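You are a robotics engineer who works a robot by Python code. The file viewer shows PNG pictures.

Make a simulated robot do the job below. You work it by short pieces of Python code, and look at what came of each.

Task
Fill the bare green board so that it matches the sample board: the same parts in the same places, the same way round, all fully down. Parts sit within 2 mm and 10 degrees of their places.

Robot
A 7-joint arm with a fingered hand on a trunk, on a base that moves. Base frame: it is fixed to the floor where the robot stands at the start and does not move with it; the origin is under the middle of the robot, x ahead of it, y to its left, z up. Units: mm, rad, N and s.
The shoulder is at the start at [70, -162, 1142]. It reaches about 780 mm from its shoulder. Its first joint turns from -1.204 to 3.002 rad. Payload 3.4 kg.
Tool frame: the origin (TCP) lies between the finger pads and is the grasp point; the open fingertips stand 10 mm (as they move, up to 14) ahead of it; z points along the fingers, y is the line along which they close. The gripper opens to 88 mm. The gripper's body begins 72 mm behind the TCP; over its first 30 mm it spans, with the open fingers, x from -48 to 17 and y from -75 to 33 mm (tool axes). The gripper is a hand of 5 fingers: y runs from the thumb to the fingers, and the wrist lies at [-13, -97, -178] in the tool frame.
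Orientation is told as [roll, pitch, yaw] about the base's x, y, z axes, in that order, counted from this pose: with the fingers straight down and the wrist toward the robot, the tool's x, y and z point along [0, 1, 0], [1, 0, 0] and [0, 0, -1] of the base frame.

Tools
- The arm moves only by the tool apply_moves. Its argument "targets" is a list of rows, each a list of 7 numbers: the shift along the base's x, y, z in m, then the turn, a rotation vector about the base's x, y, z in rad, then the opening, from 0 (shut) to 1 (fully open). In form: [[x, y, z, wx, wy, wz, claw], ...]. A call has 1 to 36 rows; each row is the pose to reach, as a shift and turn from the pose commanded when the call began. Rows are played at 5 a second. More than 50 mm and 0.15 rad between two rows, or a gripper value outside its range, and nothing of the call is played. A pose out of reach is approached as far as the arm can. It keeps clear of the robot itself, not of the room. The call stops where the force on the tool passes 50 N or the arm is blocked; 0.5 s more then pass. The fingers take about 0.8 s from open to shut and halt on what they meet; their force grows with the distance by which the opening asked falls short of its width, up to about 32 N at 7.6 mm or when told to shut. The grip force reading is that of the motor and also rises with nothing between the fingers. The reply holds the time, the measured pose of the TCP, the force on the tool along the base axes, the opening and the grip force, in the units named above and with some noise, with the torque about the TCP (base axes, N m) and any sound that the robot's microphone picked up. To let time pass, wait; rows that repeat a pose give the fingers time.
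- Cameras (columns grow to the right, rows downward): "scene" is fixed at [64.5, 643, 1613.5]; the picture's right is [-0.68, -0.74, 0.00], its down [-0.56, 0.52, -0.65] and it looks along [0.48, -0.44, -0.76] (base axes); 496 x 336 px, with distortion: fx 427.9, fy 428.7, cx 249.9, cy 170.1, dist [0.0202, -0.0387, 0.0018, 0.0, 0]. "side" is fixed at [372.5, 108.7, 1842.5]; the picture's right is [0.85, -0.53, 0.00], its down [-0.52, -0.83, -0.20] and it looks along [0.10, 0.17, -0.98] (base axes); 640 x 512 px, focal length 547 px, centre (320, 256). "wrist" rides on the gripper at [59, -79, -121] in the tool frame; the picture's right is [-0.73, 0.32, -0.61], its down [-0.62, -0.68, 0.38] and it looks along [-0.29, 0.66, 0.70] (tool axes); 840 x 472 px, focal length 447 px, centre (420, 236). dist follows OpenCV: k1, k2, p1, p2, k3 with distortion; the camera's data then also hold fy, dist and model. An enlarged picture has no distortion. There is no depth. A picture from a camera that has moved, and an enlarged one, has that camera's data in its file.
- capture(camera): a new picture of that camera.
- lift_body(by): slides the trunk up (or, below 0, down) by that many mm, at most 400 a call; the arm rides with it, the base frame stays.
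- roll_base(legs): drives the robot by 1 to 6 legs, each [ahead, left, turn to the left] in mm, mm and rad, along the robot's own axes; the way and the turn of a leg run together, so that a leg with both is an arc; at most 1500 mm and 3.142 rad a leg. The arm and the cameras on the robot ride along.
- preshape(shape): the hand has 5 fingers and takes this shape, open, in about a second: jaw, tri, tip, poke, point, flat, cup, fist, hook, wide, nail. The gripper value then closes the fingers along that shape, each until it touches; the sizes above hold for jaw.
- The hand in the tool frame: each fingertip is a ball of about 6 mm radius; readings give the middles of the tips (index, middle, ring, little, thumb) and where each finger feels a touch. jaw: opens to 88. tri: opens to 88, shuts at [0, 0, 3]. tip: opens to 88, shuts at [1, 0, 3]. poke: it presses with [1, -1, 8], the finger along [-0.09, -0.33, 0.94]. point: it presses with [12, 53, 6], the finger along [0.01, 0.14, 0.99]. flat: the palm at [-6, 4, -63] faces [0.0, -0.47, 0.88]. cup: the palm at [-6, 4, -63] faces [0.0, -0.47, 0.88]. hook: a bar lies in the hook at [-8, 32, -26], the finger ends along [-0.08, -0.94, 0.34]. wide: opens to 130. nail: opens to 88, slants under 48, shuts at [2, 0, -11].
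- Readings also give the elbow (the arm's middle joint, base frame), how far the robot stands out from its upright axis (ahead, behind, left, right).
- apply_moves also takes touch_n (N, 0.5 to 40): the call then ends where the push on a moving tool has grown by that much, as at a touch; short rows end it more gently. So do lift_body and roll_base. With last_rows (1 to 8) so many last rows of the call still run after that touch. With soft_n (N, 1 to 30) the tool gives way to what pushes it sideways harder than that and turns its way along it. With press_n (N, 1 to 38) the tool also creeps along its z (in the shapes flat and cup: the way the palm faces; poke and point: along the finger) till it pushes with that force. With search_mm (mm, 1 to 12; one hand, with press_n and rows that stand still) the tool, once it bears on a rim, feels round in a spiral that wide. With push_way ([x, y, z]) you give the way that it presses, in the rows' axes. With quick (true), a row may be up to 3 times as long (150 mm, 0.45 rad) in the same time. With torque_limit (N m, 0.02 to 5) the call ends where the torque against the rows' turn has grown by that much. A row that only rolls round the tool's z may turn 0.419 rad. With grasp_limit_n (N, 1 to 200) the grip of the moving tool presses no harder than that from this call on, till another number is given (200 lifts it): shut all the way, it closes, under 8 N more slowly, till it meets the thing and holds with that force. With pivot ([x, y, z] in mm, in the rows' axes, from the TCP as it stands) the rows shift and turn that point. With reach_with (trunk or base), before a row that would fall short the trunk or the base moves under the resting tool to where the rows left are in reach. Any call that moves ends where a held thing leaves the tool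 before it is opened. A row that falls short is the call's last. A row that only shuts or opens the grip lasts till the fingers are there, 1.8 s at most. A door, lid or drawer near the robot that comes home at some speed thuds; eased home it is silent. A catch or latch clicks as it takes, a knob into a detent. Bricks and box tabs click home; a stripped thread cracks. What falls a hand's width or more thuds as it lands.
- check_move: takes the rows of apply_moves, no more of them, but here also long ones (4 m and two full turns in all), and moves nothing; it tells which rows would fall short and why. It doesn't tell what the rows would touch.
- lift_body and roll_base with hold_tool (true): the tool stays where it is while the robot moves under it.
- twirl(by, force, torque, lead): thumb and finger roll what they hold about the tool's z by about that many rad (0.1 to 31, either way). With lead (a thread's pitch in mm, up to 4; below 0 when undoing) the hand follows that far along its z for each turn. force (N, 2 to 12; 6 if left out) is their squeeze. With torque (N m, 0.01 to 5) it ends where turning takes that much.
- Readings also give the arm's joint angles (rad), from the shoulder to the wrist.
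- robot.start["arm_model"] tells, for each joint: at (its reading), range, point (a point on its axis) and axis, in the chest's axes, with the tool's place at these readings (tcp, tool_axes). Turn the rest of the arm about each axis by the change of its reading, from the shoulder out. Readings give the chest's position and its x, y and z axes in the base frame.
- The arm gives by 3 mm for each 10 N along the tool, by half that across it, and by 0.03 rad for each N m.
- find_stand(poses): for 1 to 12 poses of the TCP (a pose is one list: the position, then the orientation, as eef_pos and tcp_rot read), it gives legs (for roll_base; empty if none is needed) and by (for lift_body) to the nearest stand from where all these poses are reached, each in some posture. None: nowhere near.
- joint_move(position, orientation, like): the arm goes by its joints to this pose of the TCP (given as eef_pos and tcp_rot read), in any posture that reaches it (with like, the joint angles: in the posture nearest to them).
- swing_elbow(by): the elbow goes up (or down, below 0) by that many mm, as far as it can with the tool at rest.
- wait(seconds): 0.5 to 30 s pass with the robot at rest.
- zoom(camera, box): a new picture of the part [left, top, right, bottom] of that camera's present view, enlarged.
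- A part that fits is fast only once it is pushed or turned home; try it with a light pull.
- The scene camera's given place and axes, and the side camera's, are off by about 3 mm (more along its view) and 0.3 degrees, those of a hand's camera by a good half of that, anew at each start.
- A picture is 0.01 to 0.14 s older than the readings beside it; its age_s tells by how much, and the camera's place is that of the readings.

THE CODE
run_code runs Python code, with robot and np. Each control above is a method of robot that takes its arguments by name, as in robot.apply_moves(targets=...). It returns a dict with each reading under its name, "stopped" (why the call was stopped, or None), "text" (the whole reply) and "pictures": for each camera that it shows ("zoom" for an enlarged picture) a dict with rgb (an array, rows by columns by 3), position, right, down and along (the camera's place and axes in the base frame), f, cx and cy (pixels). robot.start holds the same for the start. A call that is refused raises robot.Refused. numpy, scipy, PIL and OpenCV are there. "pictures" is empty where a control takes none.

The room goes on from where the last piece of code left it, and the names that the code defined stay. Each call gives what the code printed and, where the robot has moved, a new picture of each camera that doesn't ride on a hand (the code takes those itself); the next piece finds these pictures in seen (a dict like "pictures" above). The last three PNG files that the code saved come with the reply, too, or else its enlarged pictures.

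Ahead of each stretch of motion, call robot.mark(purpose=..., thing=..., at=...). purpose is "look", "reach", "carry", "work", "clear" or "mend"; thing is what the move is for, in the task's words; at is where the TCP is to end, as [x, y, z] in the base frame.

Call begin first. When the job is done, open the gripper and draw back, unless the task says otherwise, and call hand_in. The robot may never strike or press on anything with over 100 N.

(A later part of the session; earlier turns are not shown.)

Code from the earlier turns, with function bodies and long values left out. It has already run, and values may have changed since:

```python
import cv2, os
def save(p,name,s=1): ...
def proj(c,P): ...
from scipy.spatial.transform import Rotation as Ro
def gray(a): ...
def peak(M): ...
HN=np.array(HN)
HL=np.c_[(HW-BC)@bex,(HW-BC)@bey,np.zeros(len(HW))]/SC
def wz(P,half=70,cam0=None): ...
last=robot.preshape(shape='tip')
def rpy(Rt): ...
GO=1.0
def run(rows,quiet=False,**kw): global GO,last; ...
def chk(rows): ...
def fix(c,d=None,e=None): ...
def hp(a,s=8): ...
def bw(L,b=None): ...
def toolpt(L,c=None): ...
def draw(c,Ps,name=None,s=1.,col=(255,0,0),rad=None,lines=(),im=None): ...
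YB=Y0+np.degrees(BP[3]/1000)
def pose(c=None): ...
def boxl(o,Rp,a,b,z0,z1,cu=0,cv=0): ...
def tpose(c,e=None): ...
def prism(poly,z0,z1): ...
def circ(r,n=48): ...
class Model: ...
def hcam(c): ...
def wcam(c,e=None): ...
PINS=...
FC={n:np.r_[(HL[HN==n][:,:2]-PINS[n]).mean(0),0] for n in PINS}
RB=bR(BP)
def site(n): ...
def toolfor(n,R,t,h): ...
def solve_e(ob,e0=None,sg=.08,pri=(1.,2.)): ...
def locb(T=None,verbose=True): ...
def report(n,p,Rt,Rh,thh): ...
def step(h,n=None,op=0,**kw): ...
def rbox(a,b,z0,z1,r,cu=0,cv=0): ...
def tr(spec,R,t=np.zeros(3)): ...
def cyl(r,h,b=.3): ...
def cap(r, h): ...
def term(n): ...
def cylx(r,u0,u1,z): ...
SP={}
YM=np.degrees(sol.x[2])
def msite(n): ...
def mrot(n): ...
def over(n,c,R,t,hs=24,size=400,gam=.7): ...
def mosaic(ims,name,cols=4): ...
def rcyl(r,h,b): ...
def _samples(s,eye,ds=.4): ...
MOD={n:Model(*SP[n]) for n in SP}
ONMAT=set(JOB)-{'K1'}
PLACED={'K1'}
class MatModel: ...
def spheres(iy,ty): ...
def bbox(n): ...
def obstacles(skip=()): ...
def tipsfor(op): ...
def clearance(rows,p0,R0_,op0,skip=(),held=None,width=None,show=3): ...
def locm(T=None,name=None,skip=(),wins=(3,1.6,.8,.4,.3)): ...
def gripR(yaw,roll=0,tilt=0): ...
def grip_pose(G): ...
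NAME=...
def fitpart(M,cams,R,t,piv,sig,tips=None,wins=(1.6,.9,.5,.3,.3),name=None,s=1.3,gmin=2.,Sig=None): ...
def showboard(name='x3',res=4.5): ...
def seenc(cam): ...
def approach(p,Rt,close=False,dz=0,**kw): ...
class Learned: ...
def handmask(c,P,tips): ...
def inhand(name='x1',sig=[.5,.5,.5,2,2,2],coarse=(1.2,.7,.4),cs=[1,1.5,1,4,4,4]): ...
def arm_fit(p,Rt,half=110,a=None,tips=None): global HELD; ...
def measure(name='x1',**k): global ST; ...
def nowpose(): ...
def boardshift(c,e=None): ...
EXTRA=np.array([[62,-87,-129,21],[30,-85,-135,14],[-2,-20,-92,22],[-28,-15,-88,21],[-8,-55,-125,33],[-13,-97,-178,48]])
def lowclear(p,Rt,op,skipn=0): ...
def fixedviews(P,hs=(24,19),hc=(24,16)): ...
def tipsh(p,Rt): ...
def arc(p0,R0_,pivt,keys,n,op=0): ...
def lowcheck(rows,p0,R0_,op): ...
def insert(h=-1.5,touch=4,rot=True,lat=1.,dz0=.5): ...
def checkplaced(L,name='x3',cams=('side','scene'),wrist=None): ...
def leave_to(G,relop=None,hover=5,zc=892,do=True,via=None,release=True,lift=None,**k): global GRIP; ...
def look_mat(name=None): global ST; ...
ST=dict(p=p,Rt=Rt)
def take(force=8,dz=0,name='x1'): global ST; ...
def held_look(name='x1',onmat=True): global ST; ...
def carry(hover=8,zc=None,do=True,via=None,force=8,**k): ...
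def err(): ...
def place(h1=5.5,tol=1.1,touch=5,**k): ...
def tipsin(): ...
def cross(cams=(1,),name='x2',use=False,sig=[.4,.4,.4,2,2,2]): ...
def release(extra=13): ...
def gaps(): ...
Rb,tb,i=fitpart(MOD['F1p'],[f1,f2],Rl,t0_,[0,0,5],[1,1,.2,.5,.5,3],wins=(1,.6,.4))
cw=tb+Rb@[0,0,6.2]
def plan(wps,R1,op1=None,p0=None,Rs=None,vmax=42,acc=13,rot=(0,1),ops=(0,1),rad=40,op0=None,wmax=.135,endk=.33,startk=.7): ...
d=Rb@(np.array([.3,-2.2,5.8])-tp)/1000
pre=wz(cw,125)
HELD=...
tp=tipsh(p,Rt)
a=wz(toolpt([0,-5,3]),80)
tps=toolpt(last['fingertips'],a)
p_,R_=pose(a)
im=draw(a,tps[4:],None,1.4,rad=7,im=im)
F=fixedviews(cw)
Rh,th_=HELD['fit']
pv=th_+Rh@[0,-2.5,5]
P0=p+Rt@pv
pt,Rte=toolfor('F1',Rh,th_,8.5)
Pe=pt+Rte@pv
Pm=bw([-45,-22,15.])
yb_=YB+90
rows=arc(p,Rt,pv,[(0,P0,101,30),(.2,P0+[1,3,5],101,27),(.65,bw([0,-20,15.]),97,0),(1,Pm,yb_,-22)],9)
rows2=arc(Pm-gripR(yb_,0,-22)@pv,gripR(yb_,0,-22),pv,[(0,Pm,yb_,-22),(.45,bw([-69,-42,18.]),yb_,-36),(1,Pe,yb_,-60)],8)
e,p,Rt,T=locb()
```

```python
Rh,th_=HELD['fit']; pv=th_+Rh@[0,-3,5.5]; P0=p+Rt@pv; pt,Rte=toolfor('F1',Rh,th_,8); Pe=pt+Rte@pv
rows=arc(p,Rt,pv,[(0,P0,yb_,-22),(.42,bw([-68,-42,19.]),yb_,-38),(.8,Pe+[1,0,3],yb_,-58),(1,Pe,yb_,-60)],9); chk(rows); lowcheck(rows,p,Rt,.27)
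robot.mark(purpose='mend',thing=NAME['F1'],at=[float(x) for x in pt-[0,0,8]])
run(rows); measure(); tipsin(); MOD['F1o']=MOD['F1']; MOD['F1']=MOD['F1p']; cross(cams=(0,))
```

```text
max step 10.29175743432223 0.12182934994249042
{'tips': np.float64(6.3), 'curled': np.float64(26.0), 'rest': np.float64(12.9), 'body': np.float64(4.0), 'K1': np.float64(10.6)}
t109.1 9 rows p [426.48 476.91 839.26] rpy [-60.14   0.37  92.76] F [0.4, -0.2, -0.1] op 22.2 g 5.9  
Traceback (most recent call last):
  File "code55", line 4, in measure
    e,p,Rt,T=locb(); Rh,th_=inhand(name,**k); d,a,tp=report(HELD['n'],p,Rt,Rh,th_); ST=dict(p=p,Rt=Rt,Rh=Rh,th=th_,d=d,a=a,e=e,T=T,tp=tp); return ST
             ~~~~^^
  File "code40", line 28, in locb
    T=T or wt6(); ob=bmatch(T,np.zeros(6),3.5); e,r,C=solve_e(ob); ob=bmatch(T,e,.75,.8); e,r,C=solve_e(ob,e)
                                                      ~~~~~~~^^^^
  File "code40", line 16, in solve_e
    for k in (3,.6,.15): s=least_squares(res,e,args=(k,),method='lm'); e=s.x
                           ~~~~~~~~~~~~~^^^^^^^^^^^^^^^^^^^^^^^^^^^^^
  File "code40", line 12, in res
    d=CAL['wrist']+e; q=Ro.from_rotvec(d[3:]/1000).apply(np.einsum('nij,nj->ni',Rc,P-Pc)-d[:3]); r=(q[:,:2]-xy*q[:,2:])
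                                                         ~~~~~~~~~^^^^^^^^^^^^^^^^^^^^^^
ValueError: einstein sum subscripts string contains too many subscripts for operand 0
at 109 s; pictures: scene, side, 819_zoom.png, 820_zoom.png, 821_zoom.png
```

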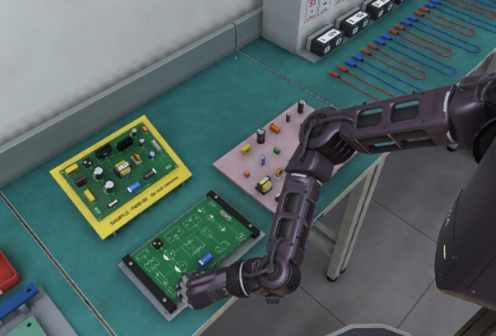

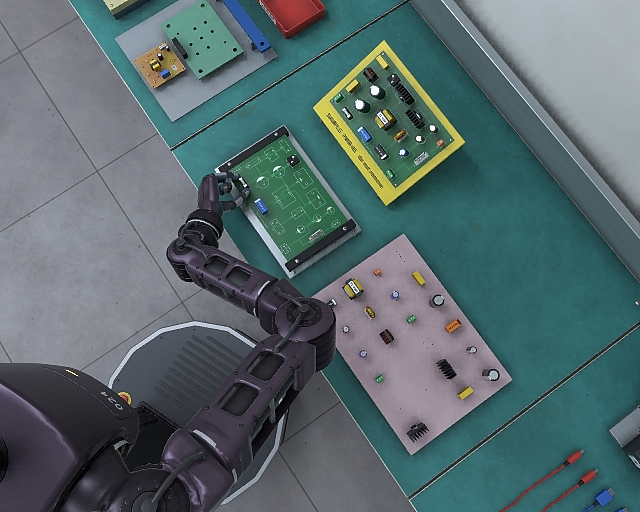

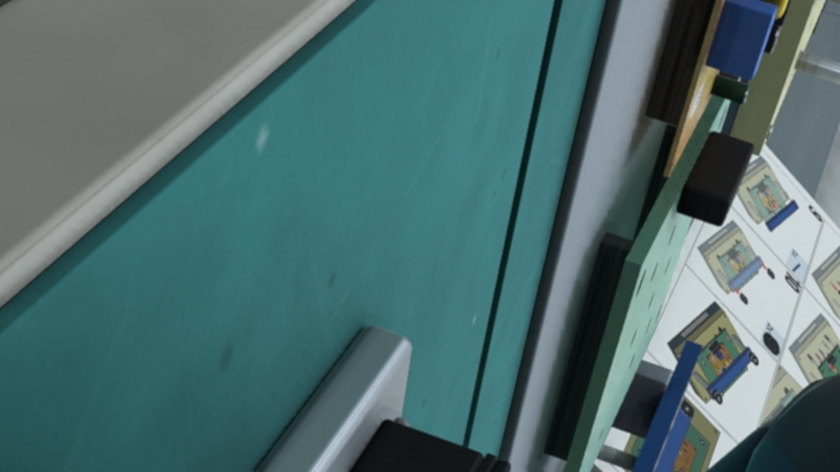

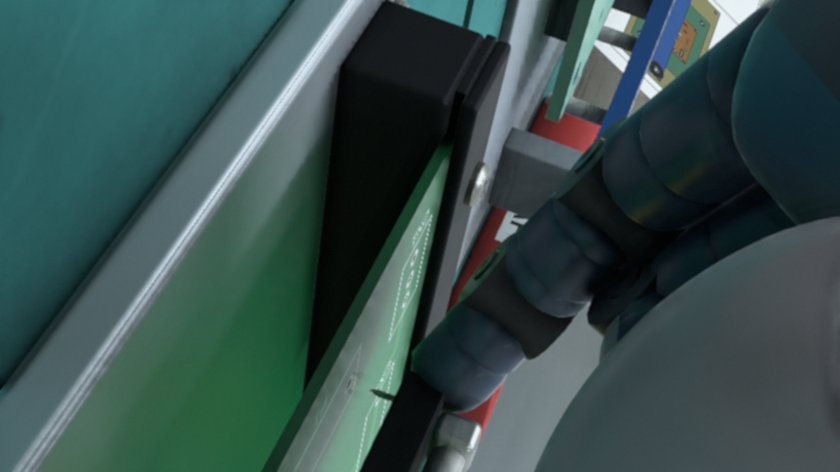

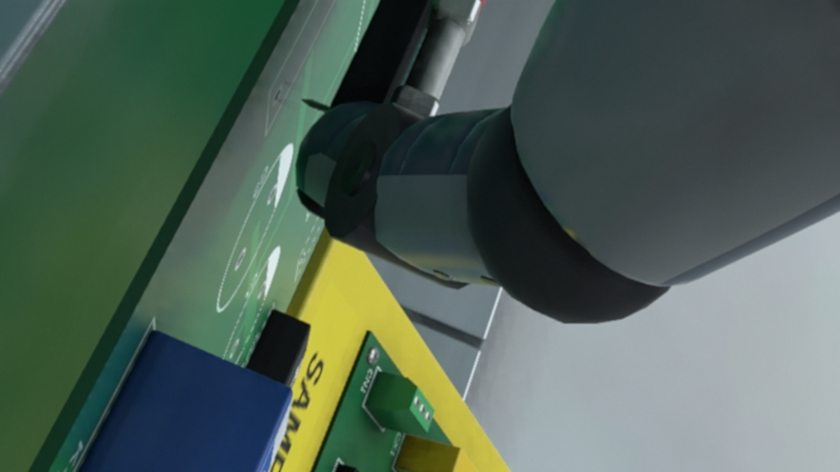

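```python
class BoardModel:
    def __init__(s,eye,near,rad=75):
        P=[];D=[]; t=np.arange(12)*np.pi/6
        for n in PINS:
            if np.linalg.norm(FC[n]-near)>rad: continue
            if n in PLACED: p_,d_,_=MOD[n].samples(eye-FC[n],.7); P.append(p_+FC[n]); D.append(d_)
            elif n not in('Q1','D5'):
                for q in PINS[n]:
                    for r in(1.45,.75): P.append(np.c_[q[0]+r*np.cos(t),q[1]+r*np.sin(t),0*t]+FC[n]); D.append(np.c_[-np.sin(t),np.cos(t),0*t])
        s.P=np.vstack(P);s.D=np.vstack(D)
    def samples(s,eye): return s.P,s.D,np.zeros(len(s.P),int)
a=wz(site('F1')+[0,0,6],75); b=wz(site('C2')+[0,-20,0],75)
draw(a,bw(HL),'x1',1.4); draw(b,bw(HL),'x2',1.4,lines=boxl(site('K1'),RB,29,12.8,0,16))
F=fixedviews(site('F1')+[0,0,10]); p,Rt=nowpose(); Rh,th_=HELD['fit']; mosaic([over('F1p',F[0],Rt@Rh,p+Rt@th_,24,600)],'x3',1)
```

```text
at 109 s; pictures: x1.png, x2.png, x3.png
```

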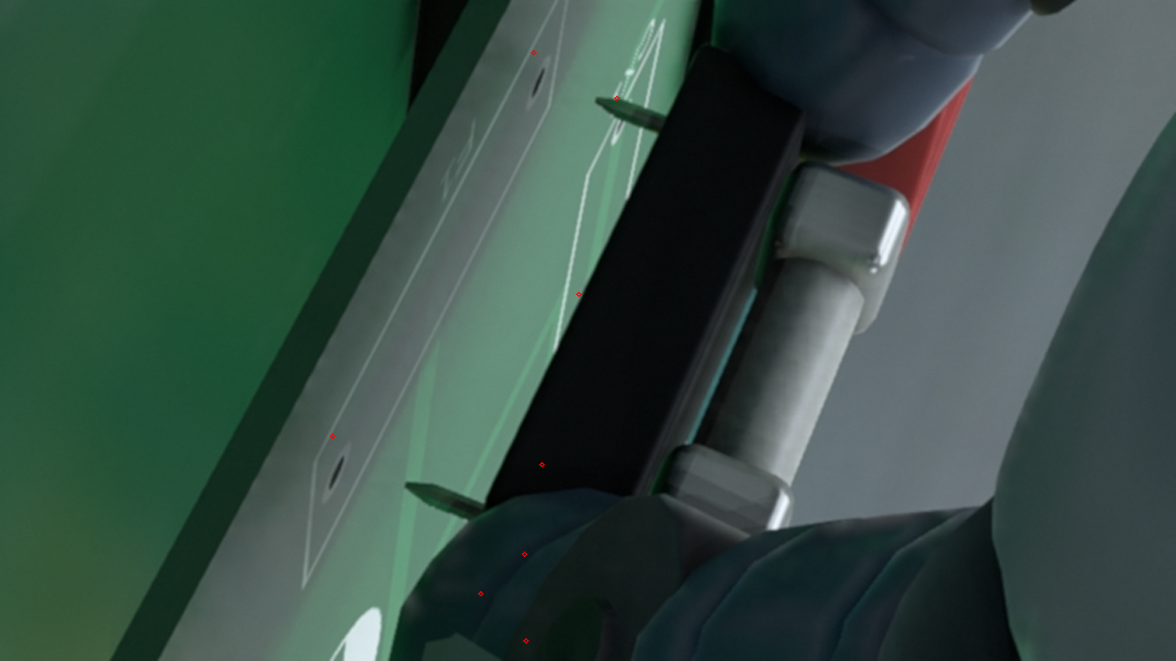

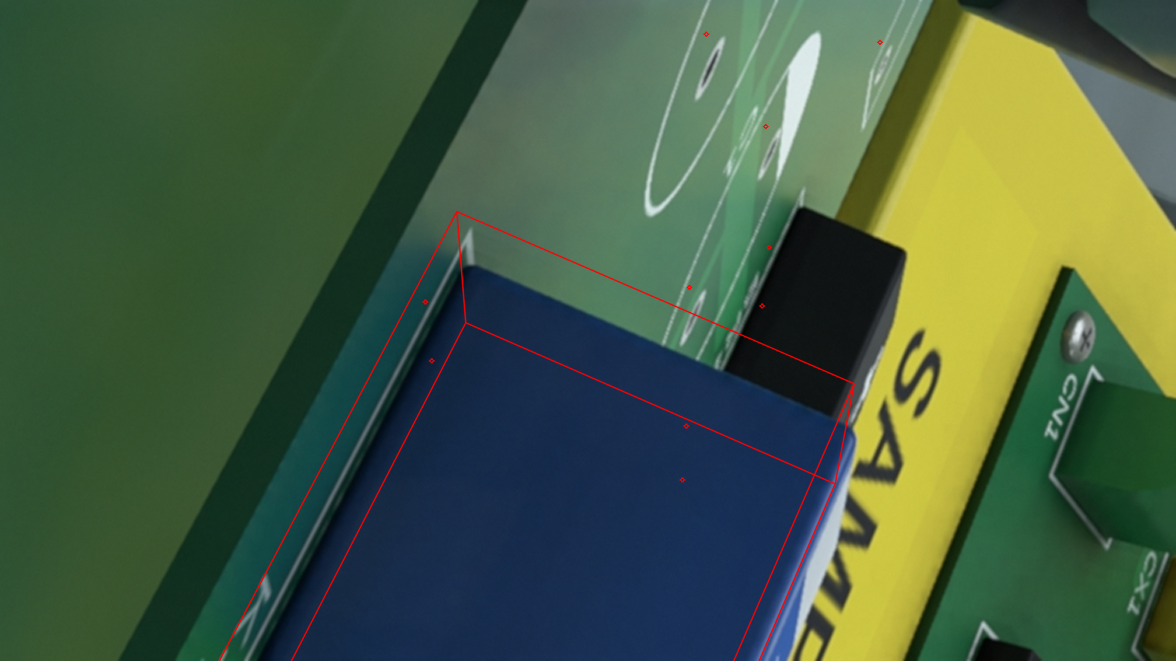

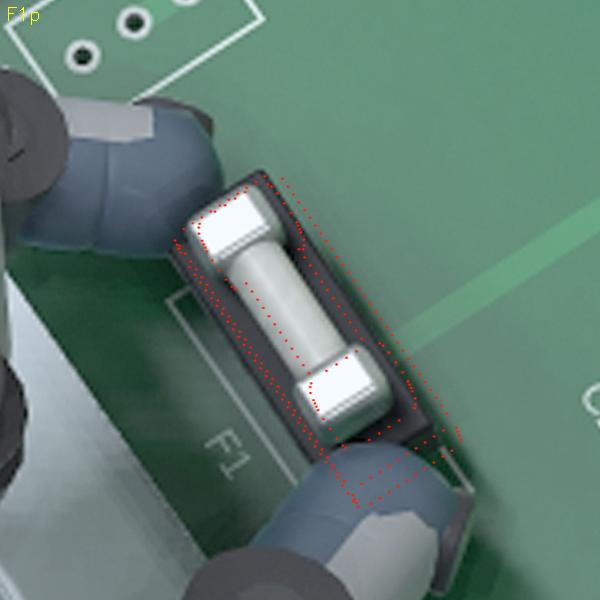

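```python
hl=lambda n,k:bw(HL[HN==n][k])
ob=[(hl('F1',0),a,np.array([538.5,82])/1.4),(hl('F1',1),a,np.array([337,473])/1.4),(hl('C2',1),b,np.array([710,69])/1.4),(hl('C1',0),b,np.array([770,155])/1.4),(hl('C1',1),b,np.array([693,317])/1.4)]
e,r,C=solve_e(ob,pri=(1.5,2)); print(e,r); GREF=(ob,e)
def locg():
    ob0,e0=GREF; A=wz(site('F1')+[0,0,6],75); B=wz(site('C2')+[0,-20,0],75); out=[]
    for P,c0,uv in ob0:
        c=A if c0 is a else B; u0=np.round(uv).astype(int); h=22; tpl=hp(gray(c0['rgb']),5)[u0[1]-h:u0[1]+h,u0[0]-h:u0[0]+h]; g=np.round(proj(fix(c,e=e0),P)).astype(int); w=55
        im=np.pad(hp(gray(c['rgb']),5),w+h)[g[1]:g[1]+2*(w+h),g[0]:g[0]+2*(w+h)]
        if im.shape!=(2*(w+h),)*2: continue
        x,y,s=peak(cv2.matchTemplate(im,tpl,cv2.TM_CCOEFF_NORMED))
        if s>.6: out.append((P,c,g+np.array([x,y])-w+(uv-u0)))
    e,r,C=solve_e(out,pri=(1.5,2)); print('locg',len(out),r); return (e,*tpose(A,e),A)
def measg(first=False):
    global ST
    e,p,Rt,A=locg(); Rh,th_=HELD['fit']; F=fixedviews(site('F1')+[0,0,10]); C=[wcam(A,e),F[0]]
    R,t,i=fitpart(MOD['F1p'],C,Rt@Rh,p+Rt@th_,[0,0,5],[.7,.7,.7,2,2,2],last['fingertips'],wins=(1.2,.8,.5,.35,.3)); print(i['d'],i['inl'])
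    Rh,th_=Rt.T@R,Rt.T@(t-p); HELD['fit']=(Rh,th_); d,a_,tp=report('F1',p,Rt,Rh,th_); ST=dict(p=p,Rt=Rt,Rh=Rh,th=th_,d=d,a=a_,e=e,tp=tp); mosaic([over('F1p',c,R,t,22,550) for c in C],'x1',2)
measg()
```

```text
[-0.26 -1.37  1.02  0.41  0.4  -0.62] [0.04 0.03 0.04 0.02 0.03]
locg 5 [0.04 0.03 0.04 0.02 0.03]
[-0.29  0.    0.15 -1.09  0.47 -2.04] 0.5476190476190477
F1 base off(u,v,h) [-0.94  0.51  7.16] rot [-0.15 -1.9  -2.03] pin tips mean [-0.81  0.5   3.17] max xy 1.20
at 109 s; pictures: x1.png
```

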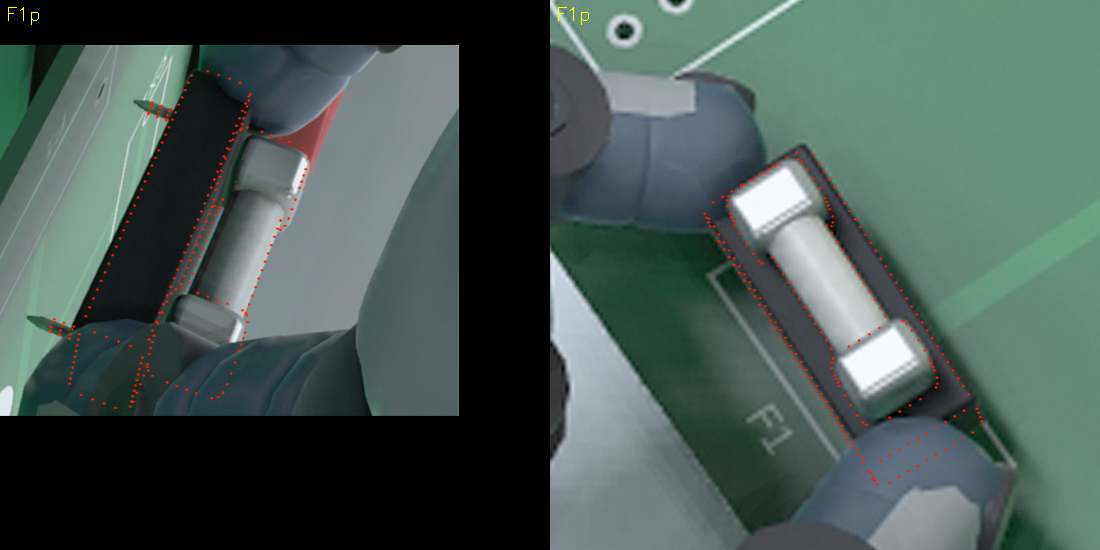

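```python
step(5.4,touch_n=2.5); measg()
```

```text
t109.9 2 rows p [426.11 475.45 837.81] rpy [-60.2   -1.66  94.43] F [-0.2, 0.9, -0.2] op 22.2 g 5.7  
locg 2 [0.01 4.6 ]
[ 0.45 -0.03 -0.03  1.26  1.54  1.14] 0.5552
F1 base off(u,v,h) [ 0.06 -0.21  5.43] rot [-1.61  1.44  0.85] pin tips mean [-0.04 -0.32  1.43] max xy 0.48
at 110 s; pictures: scene, side, x1.png
```

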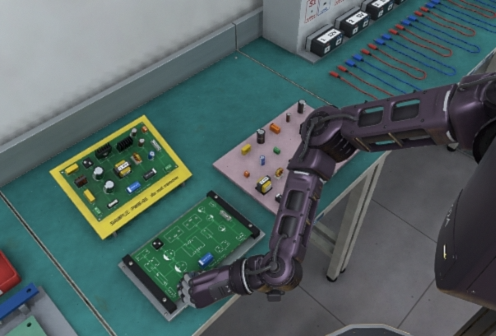

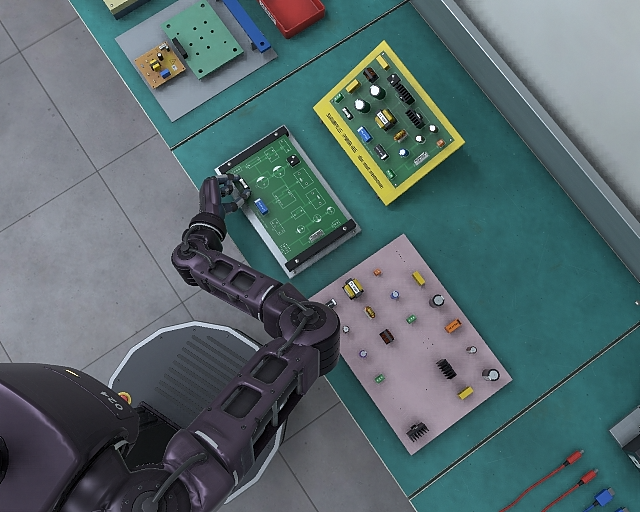

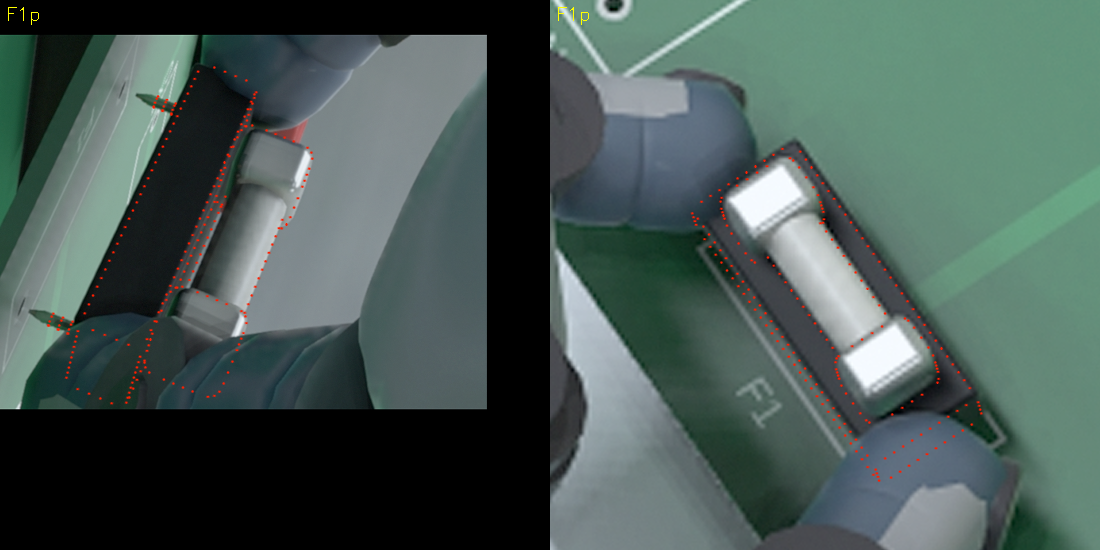

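```python
d=RB@[0,.15,0]/1000
run([[float(d[0]),float(d[1]),-z/1000,0,0,0,0] for z in(1.8,3.6,5.4,6.5)],touch_n=3); print(last.get('touch'))
A=wz(site('F1')+[0,0,6],75); save(A,'x1.png',1.3); save(fixedviews(site('F1')+[0,0,6])[0],'x2.png')
```

```text
t111.4 4 rows p [425.94 475.92 831.27] rpy [-60.37  -1.55  94.43] F [-0.4, 0.0, 2.7] op 23.1 g 4.5 STOP stopped in row 4: the force on the tool changed by as much as was asked; the commanded pose now lies on the row's line, as far along as the tool got
[[-0.1, 13.8, 3.7], None, None, None, [0.1, -16.1, 5.4]]
at 111 s; pictures: scene, side, x1.png, x2.png
```

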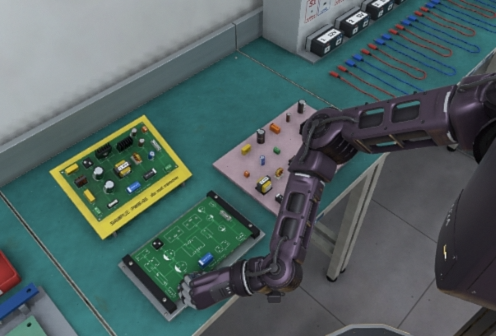

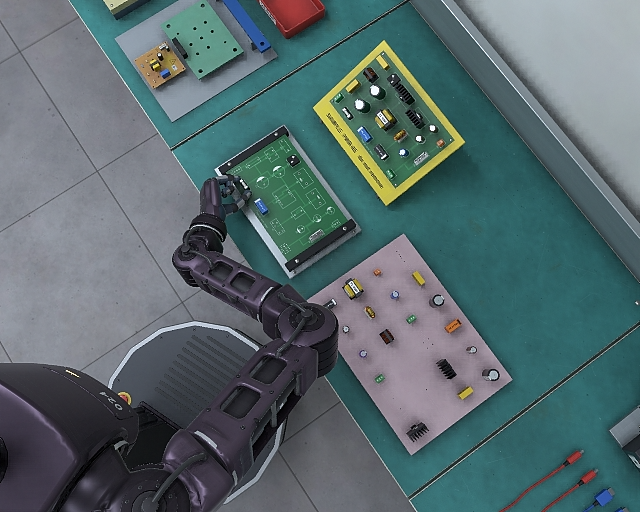

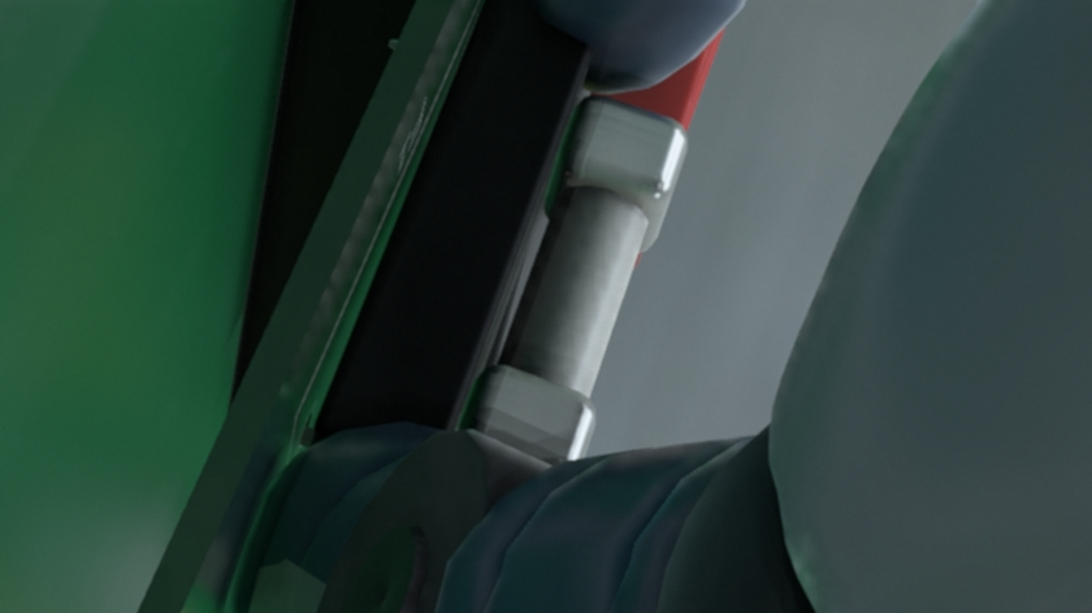

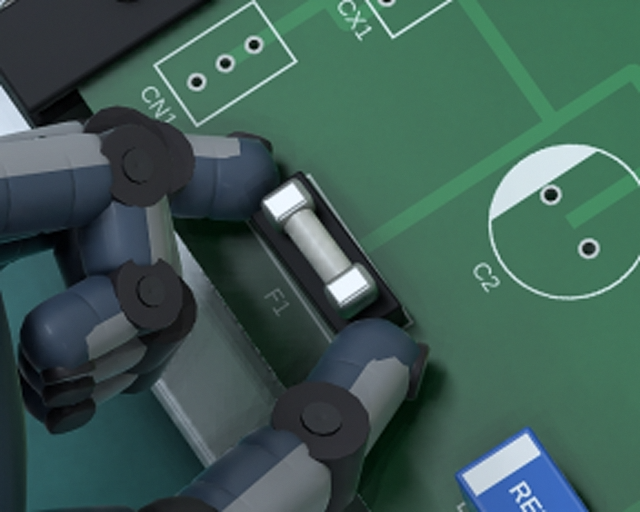

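```python
MOD['F1']=MOD['F1o']; p,Rt=nowpose(); ST=dict(p=p,Rt=Rt); HELD['piv']=[0,0,5]
g=release(13); assert g>1.5
_sph=spheres
def clearance(rows,p0,R0_,op0,skip=(),held=None,width=None,show=3):
    Ob=obstacles(skip); A=np.array([[0,0,0,0,0,0,op0]]+rows); best={}
    for i in range(len(A)-1):
        for t in np.linspace(0,1,5)[1:]:
            r=A[i]+(A[i+1]-A[i])*t; Rt=Ro.from_rotvec(r[3:6]).as_matrix()@R0_; p=p0+r[:3]*1000
            S=np.r_[spheres(*tipsfor(max(r[6],(width or 0)/88)))[0],EXTRA]
            if held is not None:
                lo,hi=bbox(held[0]); rnd=held[0] in('C1','C2','C7','C8','C9')
                g=np.array([[u,v,z] for u,v in (circ(hi[0],16) if rnd else [(u,v) for u in np.linspace(lo[0],hi[0],5) for v in np.linspace(lo[1],hi[1],5)]) for z in(0,hi[2]/2)]+[[*q,-4] for q in PINS[held[0]]]); S=np.r_[S,np.c_[g@held[1].T+held[2],np.zeros(len(g))]]
            W=S[:,:3]@Rt.T+p
            for nm,R,o,lo,hi in Ob:
                if np.linalg.norm(o[:2]-p[:2])>170 and not nm.startswith('rail'): continue
                q=(W-o)@R
                if nm[:2] in('C1','C2','C7','C8','C9'): d=np.hypot(np.maximum(np.hypot(q[:,0],q[:,1])-hi[0],0),np.maximum(q[:,2]-hi[2],0))
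                else: d=np.linalg.norm(np.maximum(np.maximum(lo-q,q-hi),0),axis=1)
                d=(d-S[:,3]).min()
                if d<best.get(nm,(99,))[0]: best[nm]=(round(float(d),1),i+1)
    L=sorted(best.items(),key=lambda a:a[1]); print('clear',L[:show]); return L[0][1][0] if L else 99
def goto(G,zc=895,do=True,via=None,hover=None,**k):
    global GRIP
    GRIP=G; pt,Rt=grip_pose(G); p0,R0_=ST['p'],ST['Rt']; op=(G['w']+G.get('gap',13))/88
    hover=hover or bbox(G['n'])[1][2]-G['h']+7
    up=p0+[0,0,max(45,zc-p0[2])]; ov=np.r_[pt[:2],max(zc,pt[2]+hover+42)]
    rows=plan([up]+(via or [])+[ov,pt+[0,0,hover]],Rt,op,p0=p0,Rs=R0_,rot=k.pop('rot','auto'),ops=(.2,.7),rad=k.pop('rad',50),**k)
    chk(rows); cl=clearance(rows,p0,R0_,GO,skip=(G['n'],HELD['n'])); print('at grip',end=' '); clearance([[0,0,0,0,0,0,op]],pt,Rt,op,skip=[G['n']])
    if not do: return rows
    assert cl>1.5
    robot.mark(purpose='reach',thing=NAME[G['n']],at=[float(x) for x in pt]); run(rows); assert not last['stopped']
    p,Rt=look_mat(); arm_fit(p,Rt,half=G.get('half',110))
def arm_fit(p,Rt,half=110):
    global HELD
    n=GRIP['n']; R,t=Rt.T@mrot(n),Rt.T@(msite(n)-p); piv=[*GRIP.get('at',(0,0)),GRIP['h']]; a=wz(msite(n)+[0,0,bbox(n)[1][2]*.5],half); tips=last['fingertips']
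    R1,t1,i=fitpart(MOD[n],[hcam(a)],R,t,piv,[.4,.4,.4,.05,.05,.05],tips,wins=(.8,.5,.35,.3),name='x2',s=1); print('model vs map',i['d'][:3],'n',i['n'],'inl %.2f'%i['inl'])
    t=(t+t1)/2
    HELD=dict(n=n,M=MOD[n],L=Learned(MOD[n],a,R,t,tips,gth=4.),fit=(R,t),piv=piv,w=GRIP['w'],R0=R,pre0=(R,t,tips),half=half,pre=a); return R,t
goto(dict(n='CN2',yaw=0,h=9,w=10.6,half=90)); checkplaced(['F1','CN3'])
```

```text
Traceback (most recent call last):
  File "code99", line 2, in <module>
    MOD['F1']=MOD['F1o']; p,Rt=nowpose(); ST=dict(p=p,Rt=Rt); HELD['piv']=[0,0,5]
              ~~~^^^^^^^
KeyError: 'F1o'
at 111 s; pictures: none, as the robot has not moved
```

```python
p,Rt=nowpose(); ST=dict(p=p,Rt=Rt); HELD['piv']=[0,0,5]
def clearance(rows,p0,R0_,op0,skip=(),held=None,width=None,show=3):
    Ob=obstacles(skip); A=np.array([[0,0,0,0,0,0,op0]]+rows); best={}
    for i in range(len(A)-1):
        for t in np.linspace(0,1,5)[1:]:
            r=A[i]+(A[i+1]-A[i])*t; Rt=Ro.from_rotvec(r[3:6]).as_matrix()@R0_; p=p0+r[:3]*1000
            S=np.r_[spheres(*tipsfor(max(r[6],(width or 0)/88)))[0],EXTRA]
            if held is not None:
                lo,hi=bbox(held[0]); rnd=held[0] in('C1','C2','C7','C8','C9')
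                g=np.array([[u,v,z] for u,v in (circ(hi[0],16) if rnd else [(u,v) for u in np.linspace(lo[0],hi[0],5) for v in np.linspace(lo[1],hi[1],5)]) for z in(0,hi[2]/2)]+[[*q,-4] for q in PINS[held[0]]]); S=np.r_[S,np.c_[g@held[1].T+held[2],np.zeros(len(g))]]
            W=S[:,:3]@Rt.T+p
            for nm,R,o,lo,hi in Ob:
                if np.linalg.norm(o[:2]-p[:2])>170 and not nm.startswith('rail'): continue
                q=(W-o)@R
                if nm[:2] in('C1','C2','C7','C8','C9'): d=np.hypot(np.maximum(np.hypot(q[:,0],q[:,1])-hi[0],0),np.maximum(q[:,2]-hi[2],0))
                else: d=np.linalg.norm(np.maximum(np.maximum(lo-q,q-hi),0),axis=1)
                d=(d-S[:,3]).min()
                if d<best.get(nm,(99,))[0]: best[nm]=(round(float(d),1),i+1)
    L=sorted(best.items(),key=lambda a:a[1]); print('clear',L[:show]); return L[0][1][0] if L else 99
def goto(G,zc=895,do=True,via=None,hover=None,**k):
    global GRIP
    GRIP=G; pt,Rt=grip_pose(G); p0,R0_=ST['p'],ST['Rt']; op=(G['w']+G.get('gap',13))/88
    hover=hover or bbox(G['n'])[1][2]-G['h']+7
    up=p0+[0,0,max(45,zc-p0[2])]; ov=np.r_[pt[:2],max(zc,pt[2]+hover+42)]
    rows=plan([up]+(via or [])+[ov,pt+[0,0,hover]],Rt,op,p0=p0,Rs=R0_,rot=k.pop('rot','auto'),ops=(.2,.7),rad=k.pop('rad',50),**k)
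    chk(rows); cl=clearance(rows,p0,R0_,GO,skip=(G['n'],HELD['n'])); print('at grip',end=' '); clearance([[0,0,0,0,0,0,op]],pt,Rt,op,skip=[G['n']])
    if not do: return rows
    assert cl>1.5
    robot.mark(purpose='reach',thing=NAME[G['n']],at=[float(x) for x in pt]); run(rows); assert not last['stopped']
    p,Rt=look_mat(); arm_fit(p,Rt,half=G.get('half',110))
def arm_fit(p,Rt,half=110):
    global HELD
    n=GRIP['n']; R,t=Rt.T@mrot(n),Rt.T@(msite(n)-p); piv=[*GRIP.get('at',(0,0)),GRIP['h']]; a=wz(msite(n)+[0,0,bbox(n)[1][2]*.5],half); tips=last['fingertips']
    R1,t1,i=fitpart(MOD[n],[hcam(a)],R,t,piv,[.4,.4,.4,.05,.05,.05],tips,wins=(.8,.5,.35,.3),name='x2',s=1); print('model vs map',i['d'][:3],'n',i['n'],'inl %.2f'%i['inl'])
    t=(t+t1)/2
    HELD=dict(n=n,M=MOD[n],L=Learned(MOD[n],a,R,t,tips,gth=4.),fit=(R,t),piv=piv,w=GRIP['w'],R0=R,pre0=(R,t,tips),half=half,pre=a); return R,t
g=release(13); assert g>1.5
goto(dict(n='CN2',yaw=0,h=9,w=10.6,half=90)); checkplaced(['F1','CN3'])
```

```text
released: op 42.0 gaps index 6.8 thumb 8.6 touch [None, None, None, None, [4.0, -31.6, 9.0]] F [0.6, 0.7, 1.3]
Traceback (most recent call last):
  File "code100", line 39, in <module>
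    goto(dict(n='CN2',yaw=0,h=9,w=10.6,half=90)); checkplaced(['F1','CN3'])
    ~~~~^^^^^^^^^^^^^^^^^^^^^^^^^^^^^^^^^^^^^^^^
  File "code100", line 27, in goto
    chk(rows); cl=clearance(rows,p0,R0_,GO,skip=(G['n'],HELD['n'])); print('at grip',end=' '); clearance([[0,0,0,0,0,0,op]],pt,Rt,op,skip=[G['n']])
    ~~~^^^^^^
  File "code20", line 5, in chk
    if 'short' in t: raise Short(t)
                     ^^^^^^^^^^^^^^
Short: would fall short: row 15, 16, 17, 18 (row 15: the arm would meet the robot's body; short by 12.0 mm and 0.07 rad; another posture of the arm reaches the last pose; with reach_with the robot looks for a place from which the rows are in reach)
fingertips at the last pose, as now bent (base frame): [[584.0, 201.0, 832.0], [556.0, 193.0, 875.0], [554.0, 179.0, 882.0], [554.0, 168.0, 888.0], [531.0, 198.0, 833.0]]
at 113 s; pictures: scene, side
```

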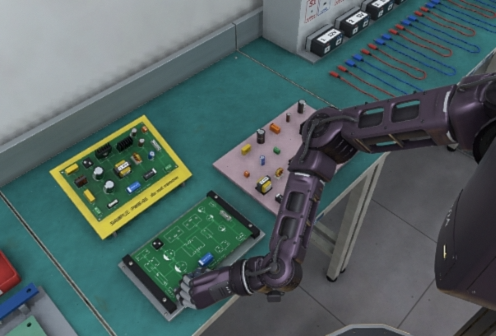

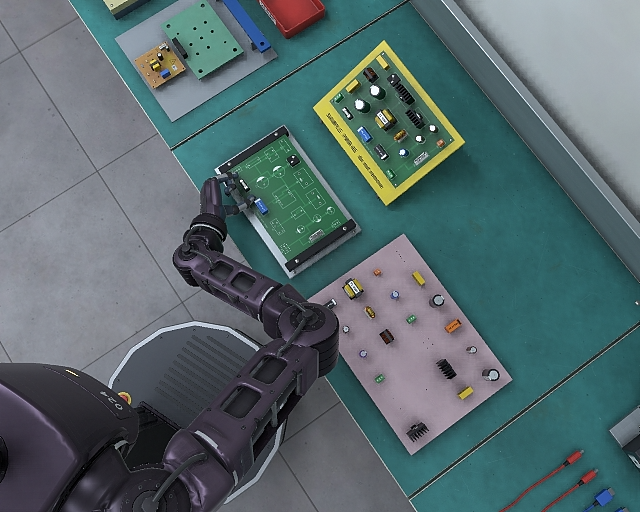

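```python
GRIP=G=dict(n='CN2',yaw=0,h=9,w=10.6,half=90); pt,Rte=grip_pose(G); p0,R0_=ST['p'],ST['Rt']; pe=pt+[0,0,12]; op0=GO; op1=23.6/88; print(last['joint angles'])
keys=[(0,p0,94.4,-60.4),(.05,p0+[0,0,7],94.4,-60.4),(.16,p0+[0,0,40],94,-54),(.42,np.array([490,420,895.]),80,-10),(.72,np.array([556,225,895.]),14,0),(.83,pe+[0,0,35],YM,0),(.93,pe+[0,0,8],YM,0),(1,pe,YM,0)]
rows=arc(p0,R0_,np.zeros(3),keys,30,op=lambda s:op0+(op1-op0)*np.clip((s-.3)/.4,0,1)); print(chk(rows)); assert clearance(rows,p0,R0_,GO,skip=['F1','CN2'])>1.5
robot.mark(purpose='reach',thing=NAME['CN2'],at=[float(x) for x in pt]); run(rows); print(last['joint angles'])
p,Rt=look_mat(); arm_fit(p,Rt,half=90); checkplaced(['F1','CN3'])
```

```text
[0.995, 0.195, -1.937, 1.58, -0.361, -1.155, 0.644]
max step 28.218679177859208 0.16084649660589076
every row is in reach
fingertips at the last pose, as now bent (base frame): [[584.0, 201.0, 832.0], [556.0, 193.0, 875.0], [554.0, 179.0, 882.0], [554.0, 168.0, 888.0], [531.0, 198.0, 833.0]]
clear [('K1', (4.5, 2)), ('T1@mat', (9.4, 30)), ('railL', (11.2, 1))]
Traceback (most recent call last):
  File "code101", line 5, in <module>
    robot.mark(purpose='reach',thing=NAME['CN2'],at=[float(x) for x in pt]); run(rows); print(last['joint angles'])
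                                                                             ~~~^^^^^^
  File "code19", line 41, in run
    last=robot.apply_moves(targets=rows,**kw); GO=rows[-1][6]; c=wcap(); note_mount(last,c); p,Rt=pose(c); LOG.append((last,c))
Refused: row 17 steps farther than a row can; nothing moved
at 113 s; pictures: scene, side
```

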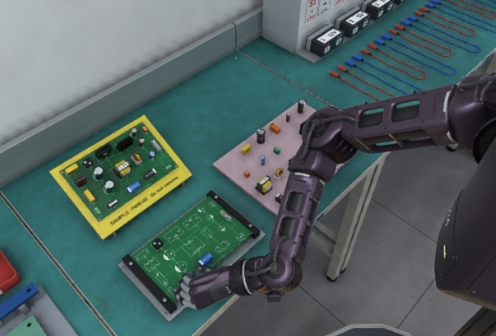

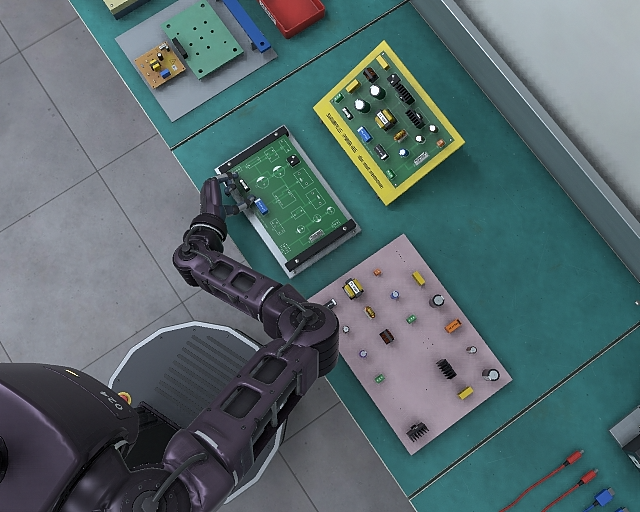

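```python
rows=arc(p0,R0_,np.zeros(3),keys,33,op=lambda s:op0+(op1-op0)*np.clip((s-.3)/.4,0,1)); chk(rows); clearance([[0,0,0,0,0,0,op1]],pt,Rte,op1,skip=['CN2'])
run(rows); print(last['joint angles'])
p,Rt=look_mat(); arm_fit(p,Rt,half=90); checkplaced(['F1','CN3'])
```

```text
max step 25.823880824199072 0.1457973402872084
clear [('T1@mat', (5.1, 1)), ('C9@mat', (18.9, 1)), ('CX2@mat', (27.9, 1))]
t119.8 33 rows p [560.83 198.8  836.28] rpy [ 0.17 -0.33  2.78] F [0.1, -0.1, 0.1] op 24.7 g 0.0  
[0.977, 0.899, -1.51, 1.782, 0.419, -1.187, 1.588]
locm n 264 inl 0.70 true-read [-0.76  0.46 -1.19] sd [0.16 0.29 0.38]
to go (tool) [-0.87 -1.33 12.35] [-0.22  0.25  0.03]
model vs map [-0.    0.03 -0.05] n 163 inl 0.76
F1 off [0.2  0.1  0.49] rot [-1.03 -0.04  0.68] inl 0.59 sd [0.04 0.05 0.08]
CN3 off [-0.06 -0.36  0.22] rot [-0.21  0.06  0.23] inl 0.79 sd [0.04 0.02 0.05]
at 120 s; pictures: scene, side, x2.png, x3.png
```

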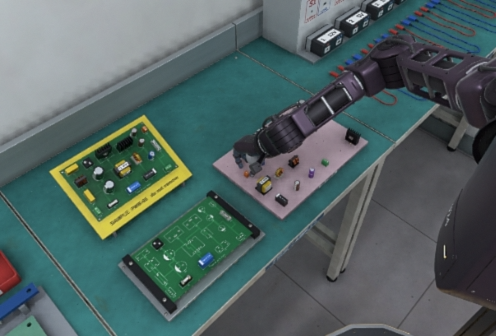

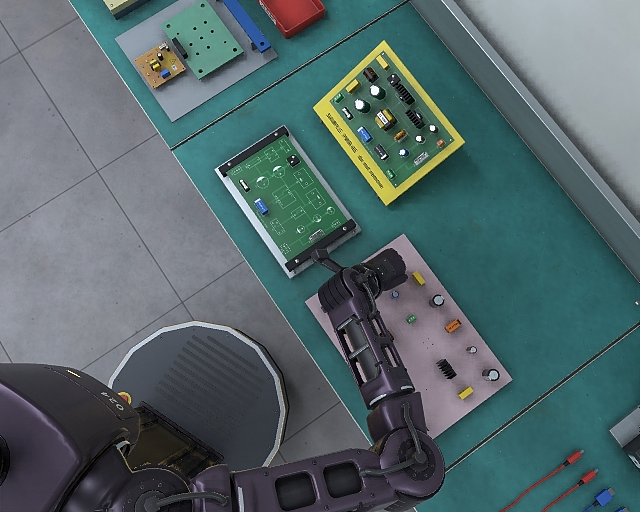

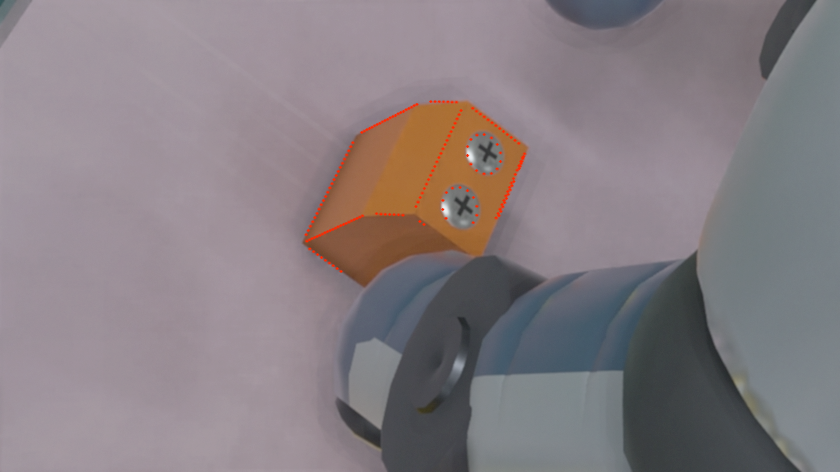

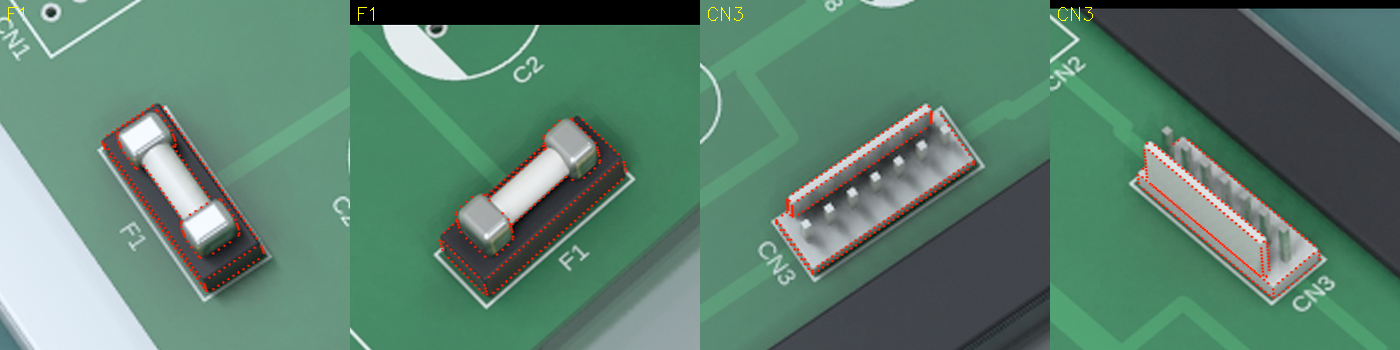

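```python
take(8)
```

```text
t123.0 5 rows p [559.69 197.25 823.27] rpy [-0.09  0.02  2.73] F [0.2, 0.4, 1.1] op 7.4 g 7.7  
locm n 177 inl 0.73 true-read [-0.48  0.58 -1.11] sd [0.15 0.29 0.39]
inhand moved [-0.15  0.68 -0.61] piv [ 0.7  -0.65  1.22] turned since mat [ 1.98  0.64 -3.28] n 259 inl 0.98 [113, 255, 251] sd [0.17 0.27 0.38 0.98 0.42 0.77]
tips in part [[0.1, 8.9, 7.2], [0.9, -9.3, 8.5]] touch in part [[0.7, 5.7, 7.4], [0.5, -4.4, 7.6]]
at 123 s; pictures: scene, side, x1.png
```

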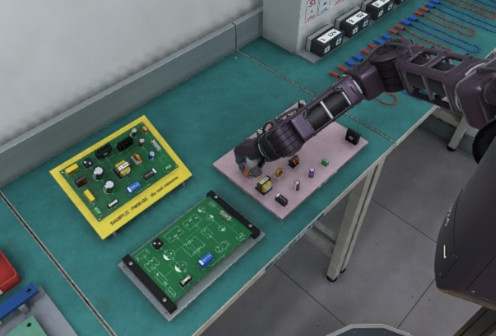

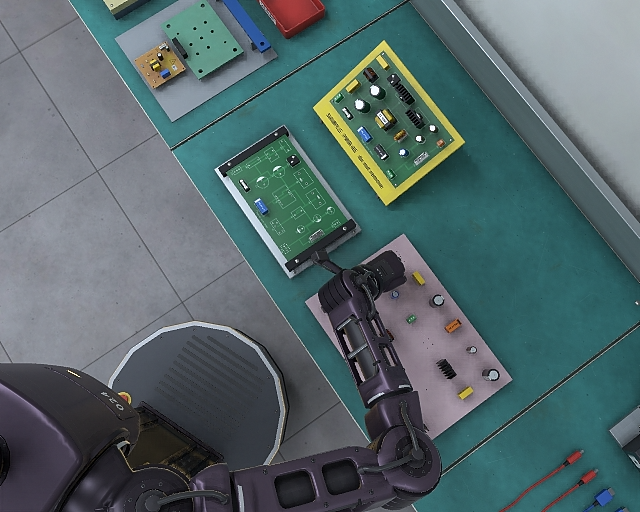

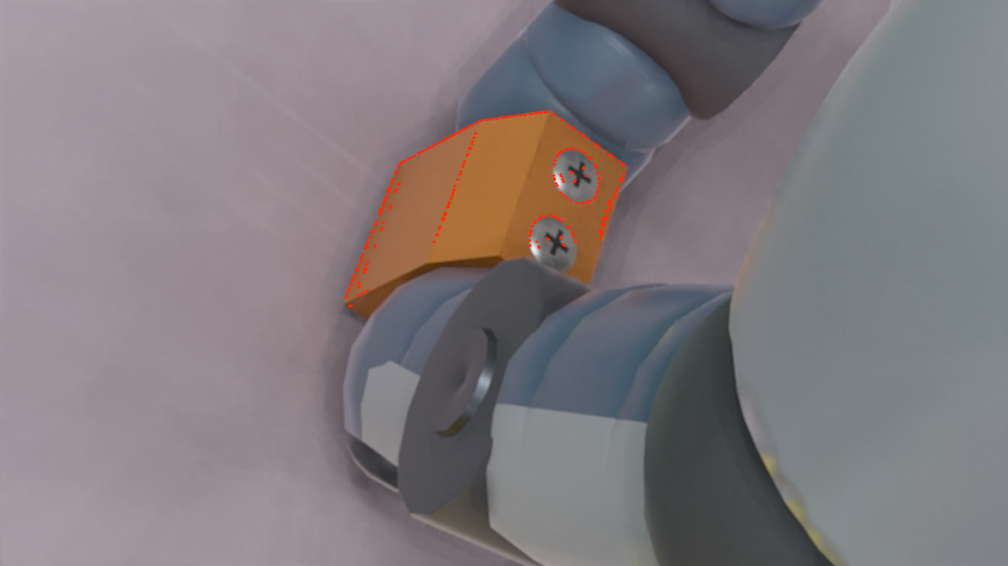

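```python
def carry(hover=8.5,zc=None,do=True,via=None,force=8,bias=(0,0),**k):
    n=HELD['n']; Rh,th_=HELD['fit']; pt,Rt=toolfor(n,Rh,th_,hover); pt=pt+RB@[*bias,0]; p0,R0_=ST['p'],ST['Rt']; zc=zc or 872+th_[2]
    rows=plan([np.r_[p0[:2],zc]]+(via or [])+[np.r_[pt[:2],max(zc+4,pt[2]+42)],pt],Rt,0,p0=p0,Rs=R0_,op0=0,rot=k.pop('rot','auto'),rad=k.pop('rad',50),**k)
    chk(rows); cl=clearance(rows,p0,R0_,0,skip=(n,),held=(n,Rh,th_),width=HELD['w']-2); print(len(rows),'rows to',pt,np.degrees(rpy(Rt)))
    if not do: return rows
    assert cl>1
    robot.mark(purpose='carry',thing=NAME[n],at=[float(x) for x in pt-[0,0,hover]]); run(rows,grasp_limit_n=force); ONMAT.discard(n)
    assert not last['stopped']
    measure(); tipsin()
carry(); cross()
```

```text
clear [('railR', (5.5, 12)), ('T1@mat', (11.2, 1)), ('CN3', (13.3, 12))]
12 rows to [542.53 318.32 843.75] [-0.59 -2.   -0.57]
t125.7 12 rows p [541.67 319.65 844.06] rpy [-0.65 -2.09 -0.54] F [0.3, -0.1, -0.3] op 6.3 g 8.1  
locb n 39 in 39 med 0.020 true-read [ 0.75  0.4  -0.62] sd [0.15 0.19 0.07]
inhand moved [ 0.37 -0.29  0.23] piv [ 1.07 -0.94  1.45] turned since mat [ 0.85  1.06 -2.14] n 263 inl 0.94 [247, 246, 247] sd [0.17 0.27 0.38 0.95 0.41 0.74]
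CN2 base off(u,v,h) [-2.17 -0.1   7.95] rot [ 1.23  0.43 -1.18] pin tips mean [-2.2  -0.01  3.95] max xy 2.25
tips in part [[0.3, 9.2, 7.3], [1.4, -9.0, 8.9]]
cross inl 0.51 CN2 base off(u,v,h) [-1.95  0.13  8.14] rot [ 1.6  -0.07 -0.75] pin tips mean [-1.94  0.24  4.14] max xy 1.99
at 126 s; pictures: scene, side, x1.png, x2.png
```

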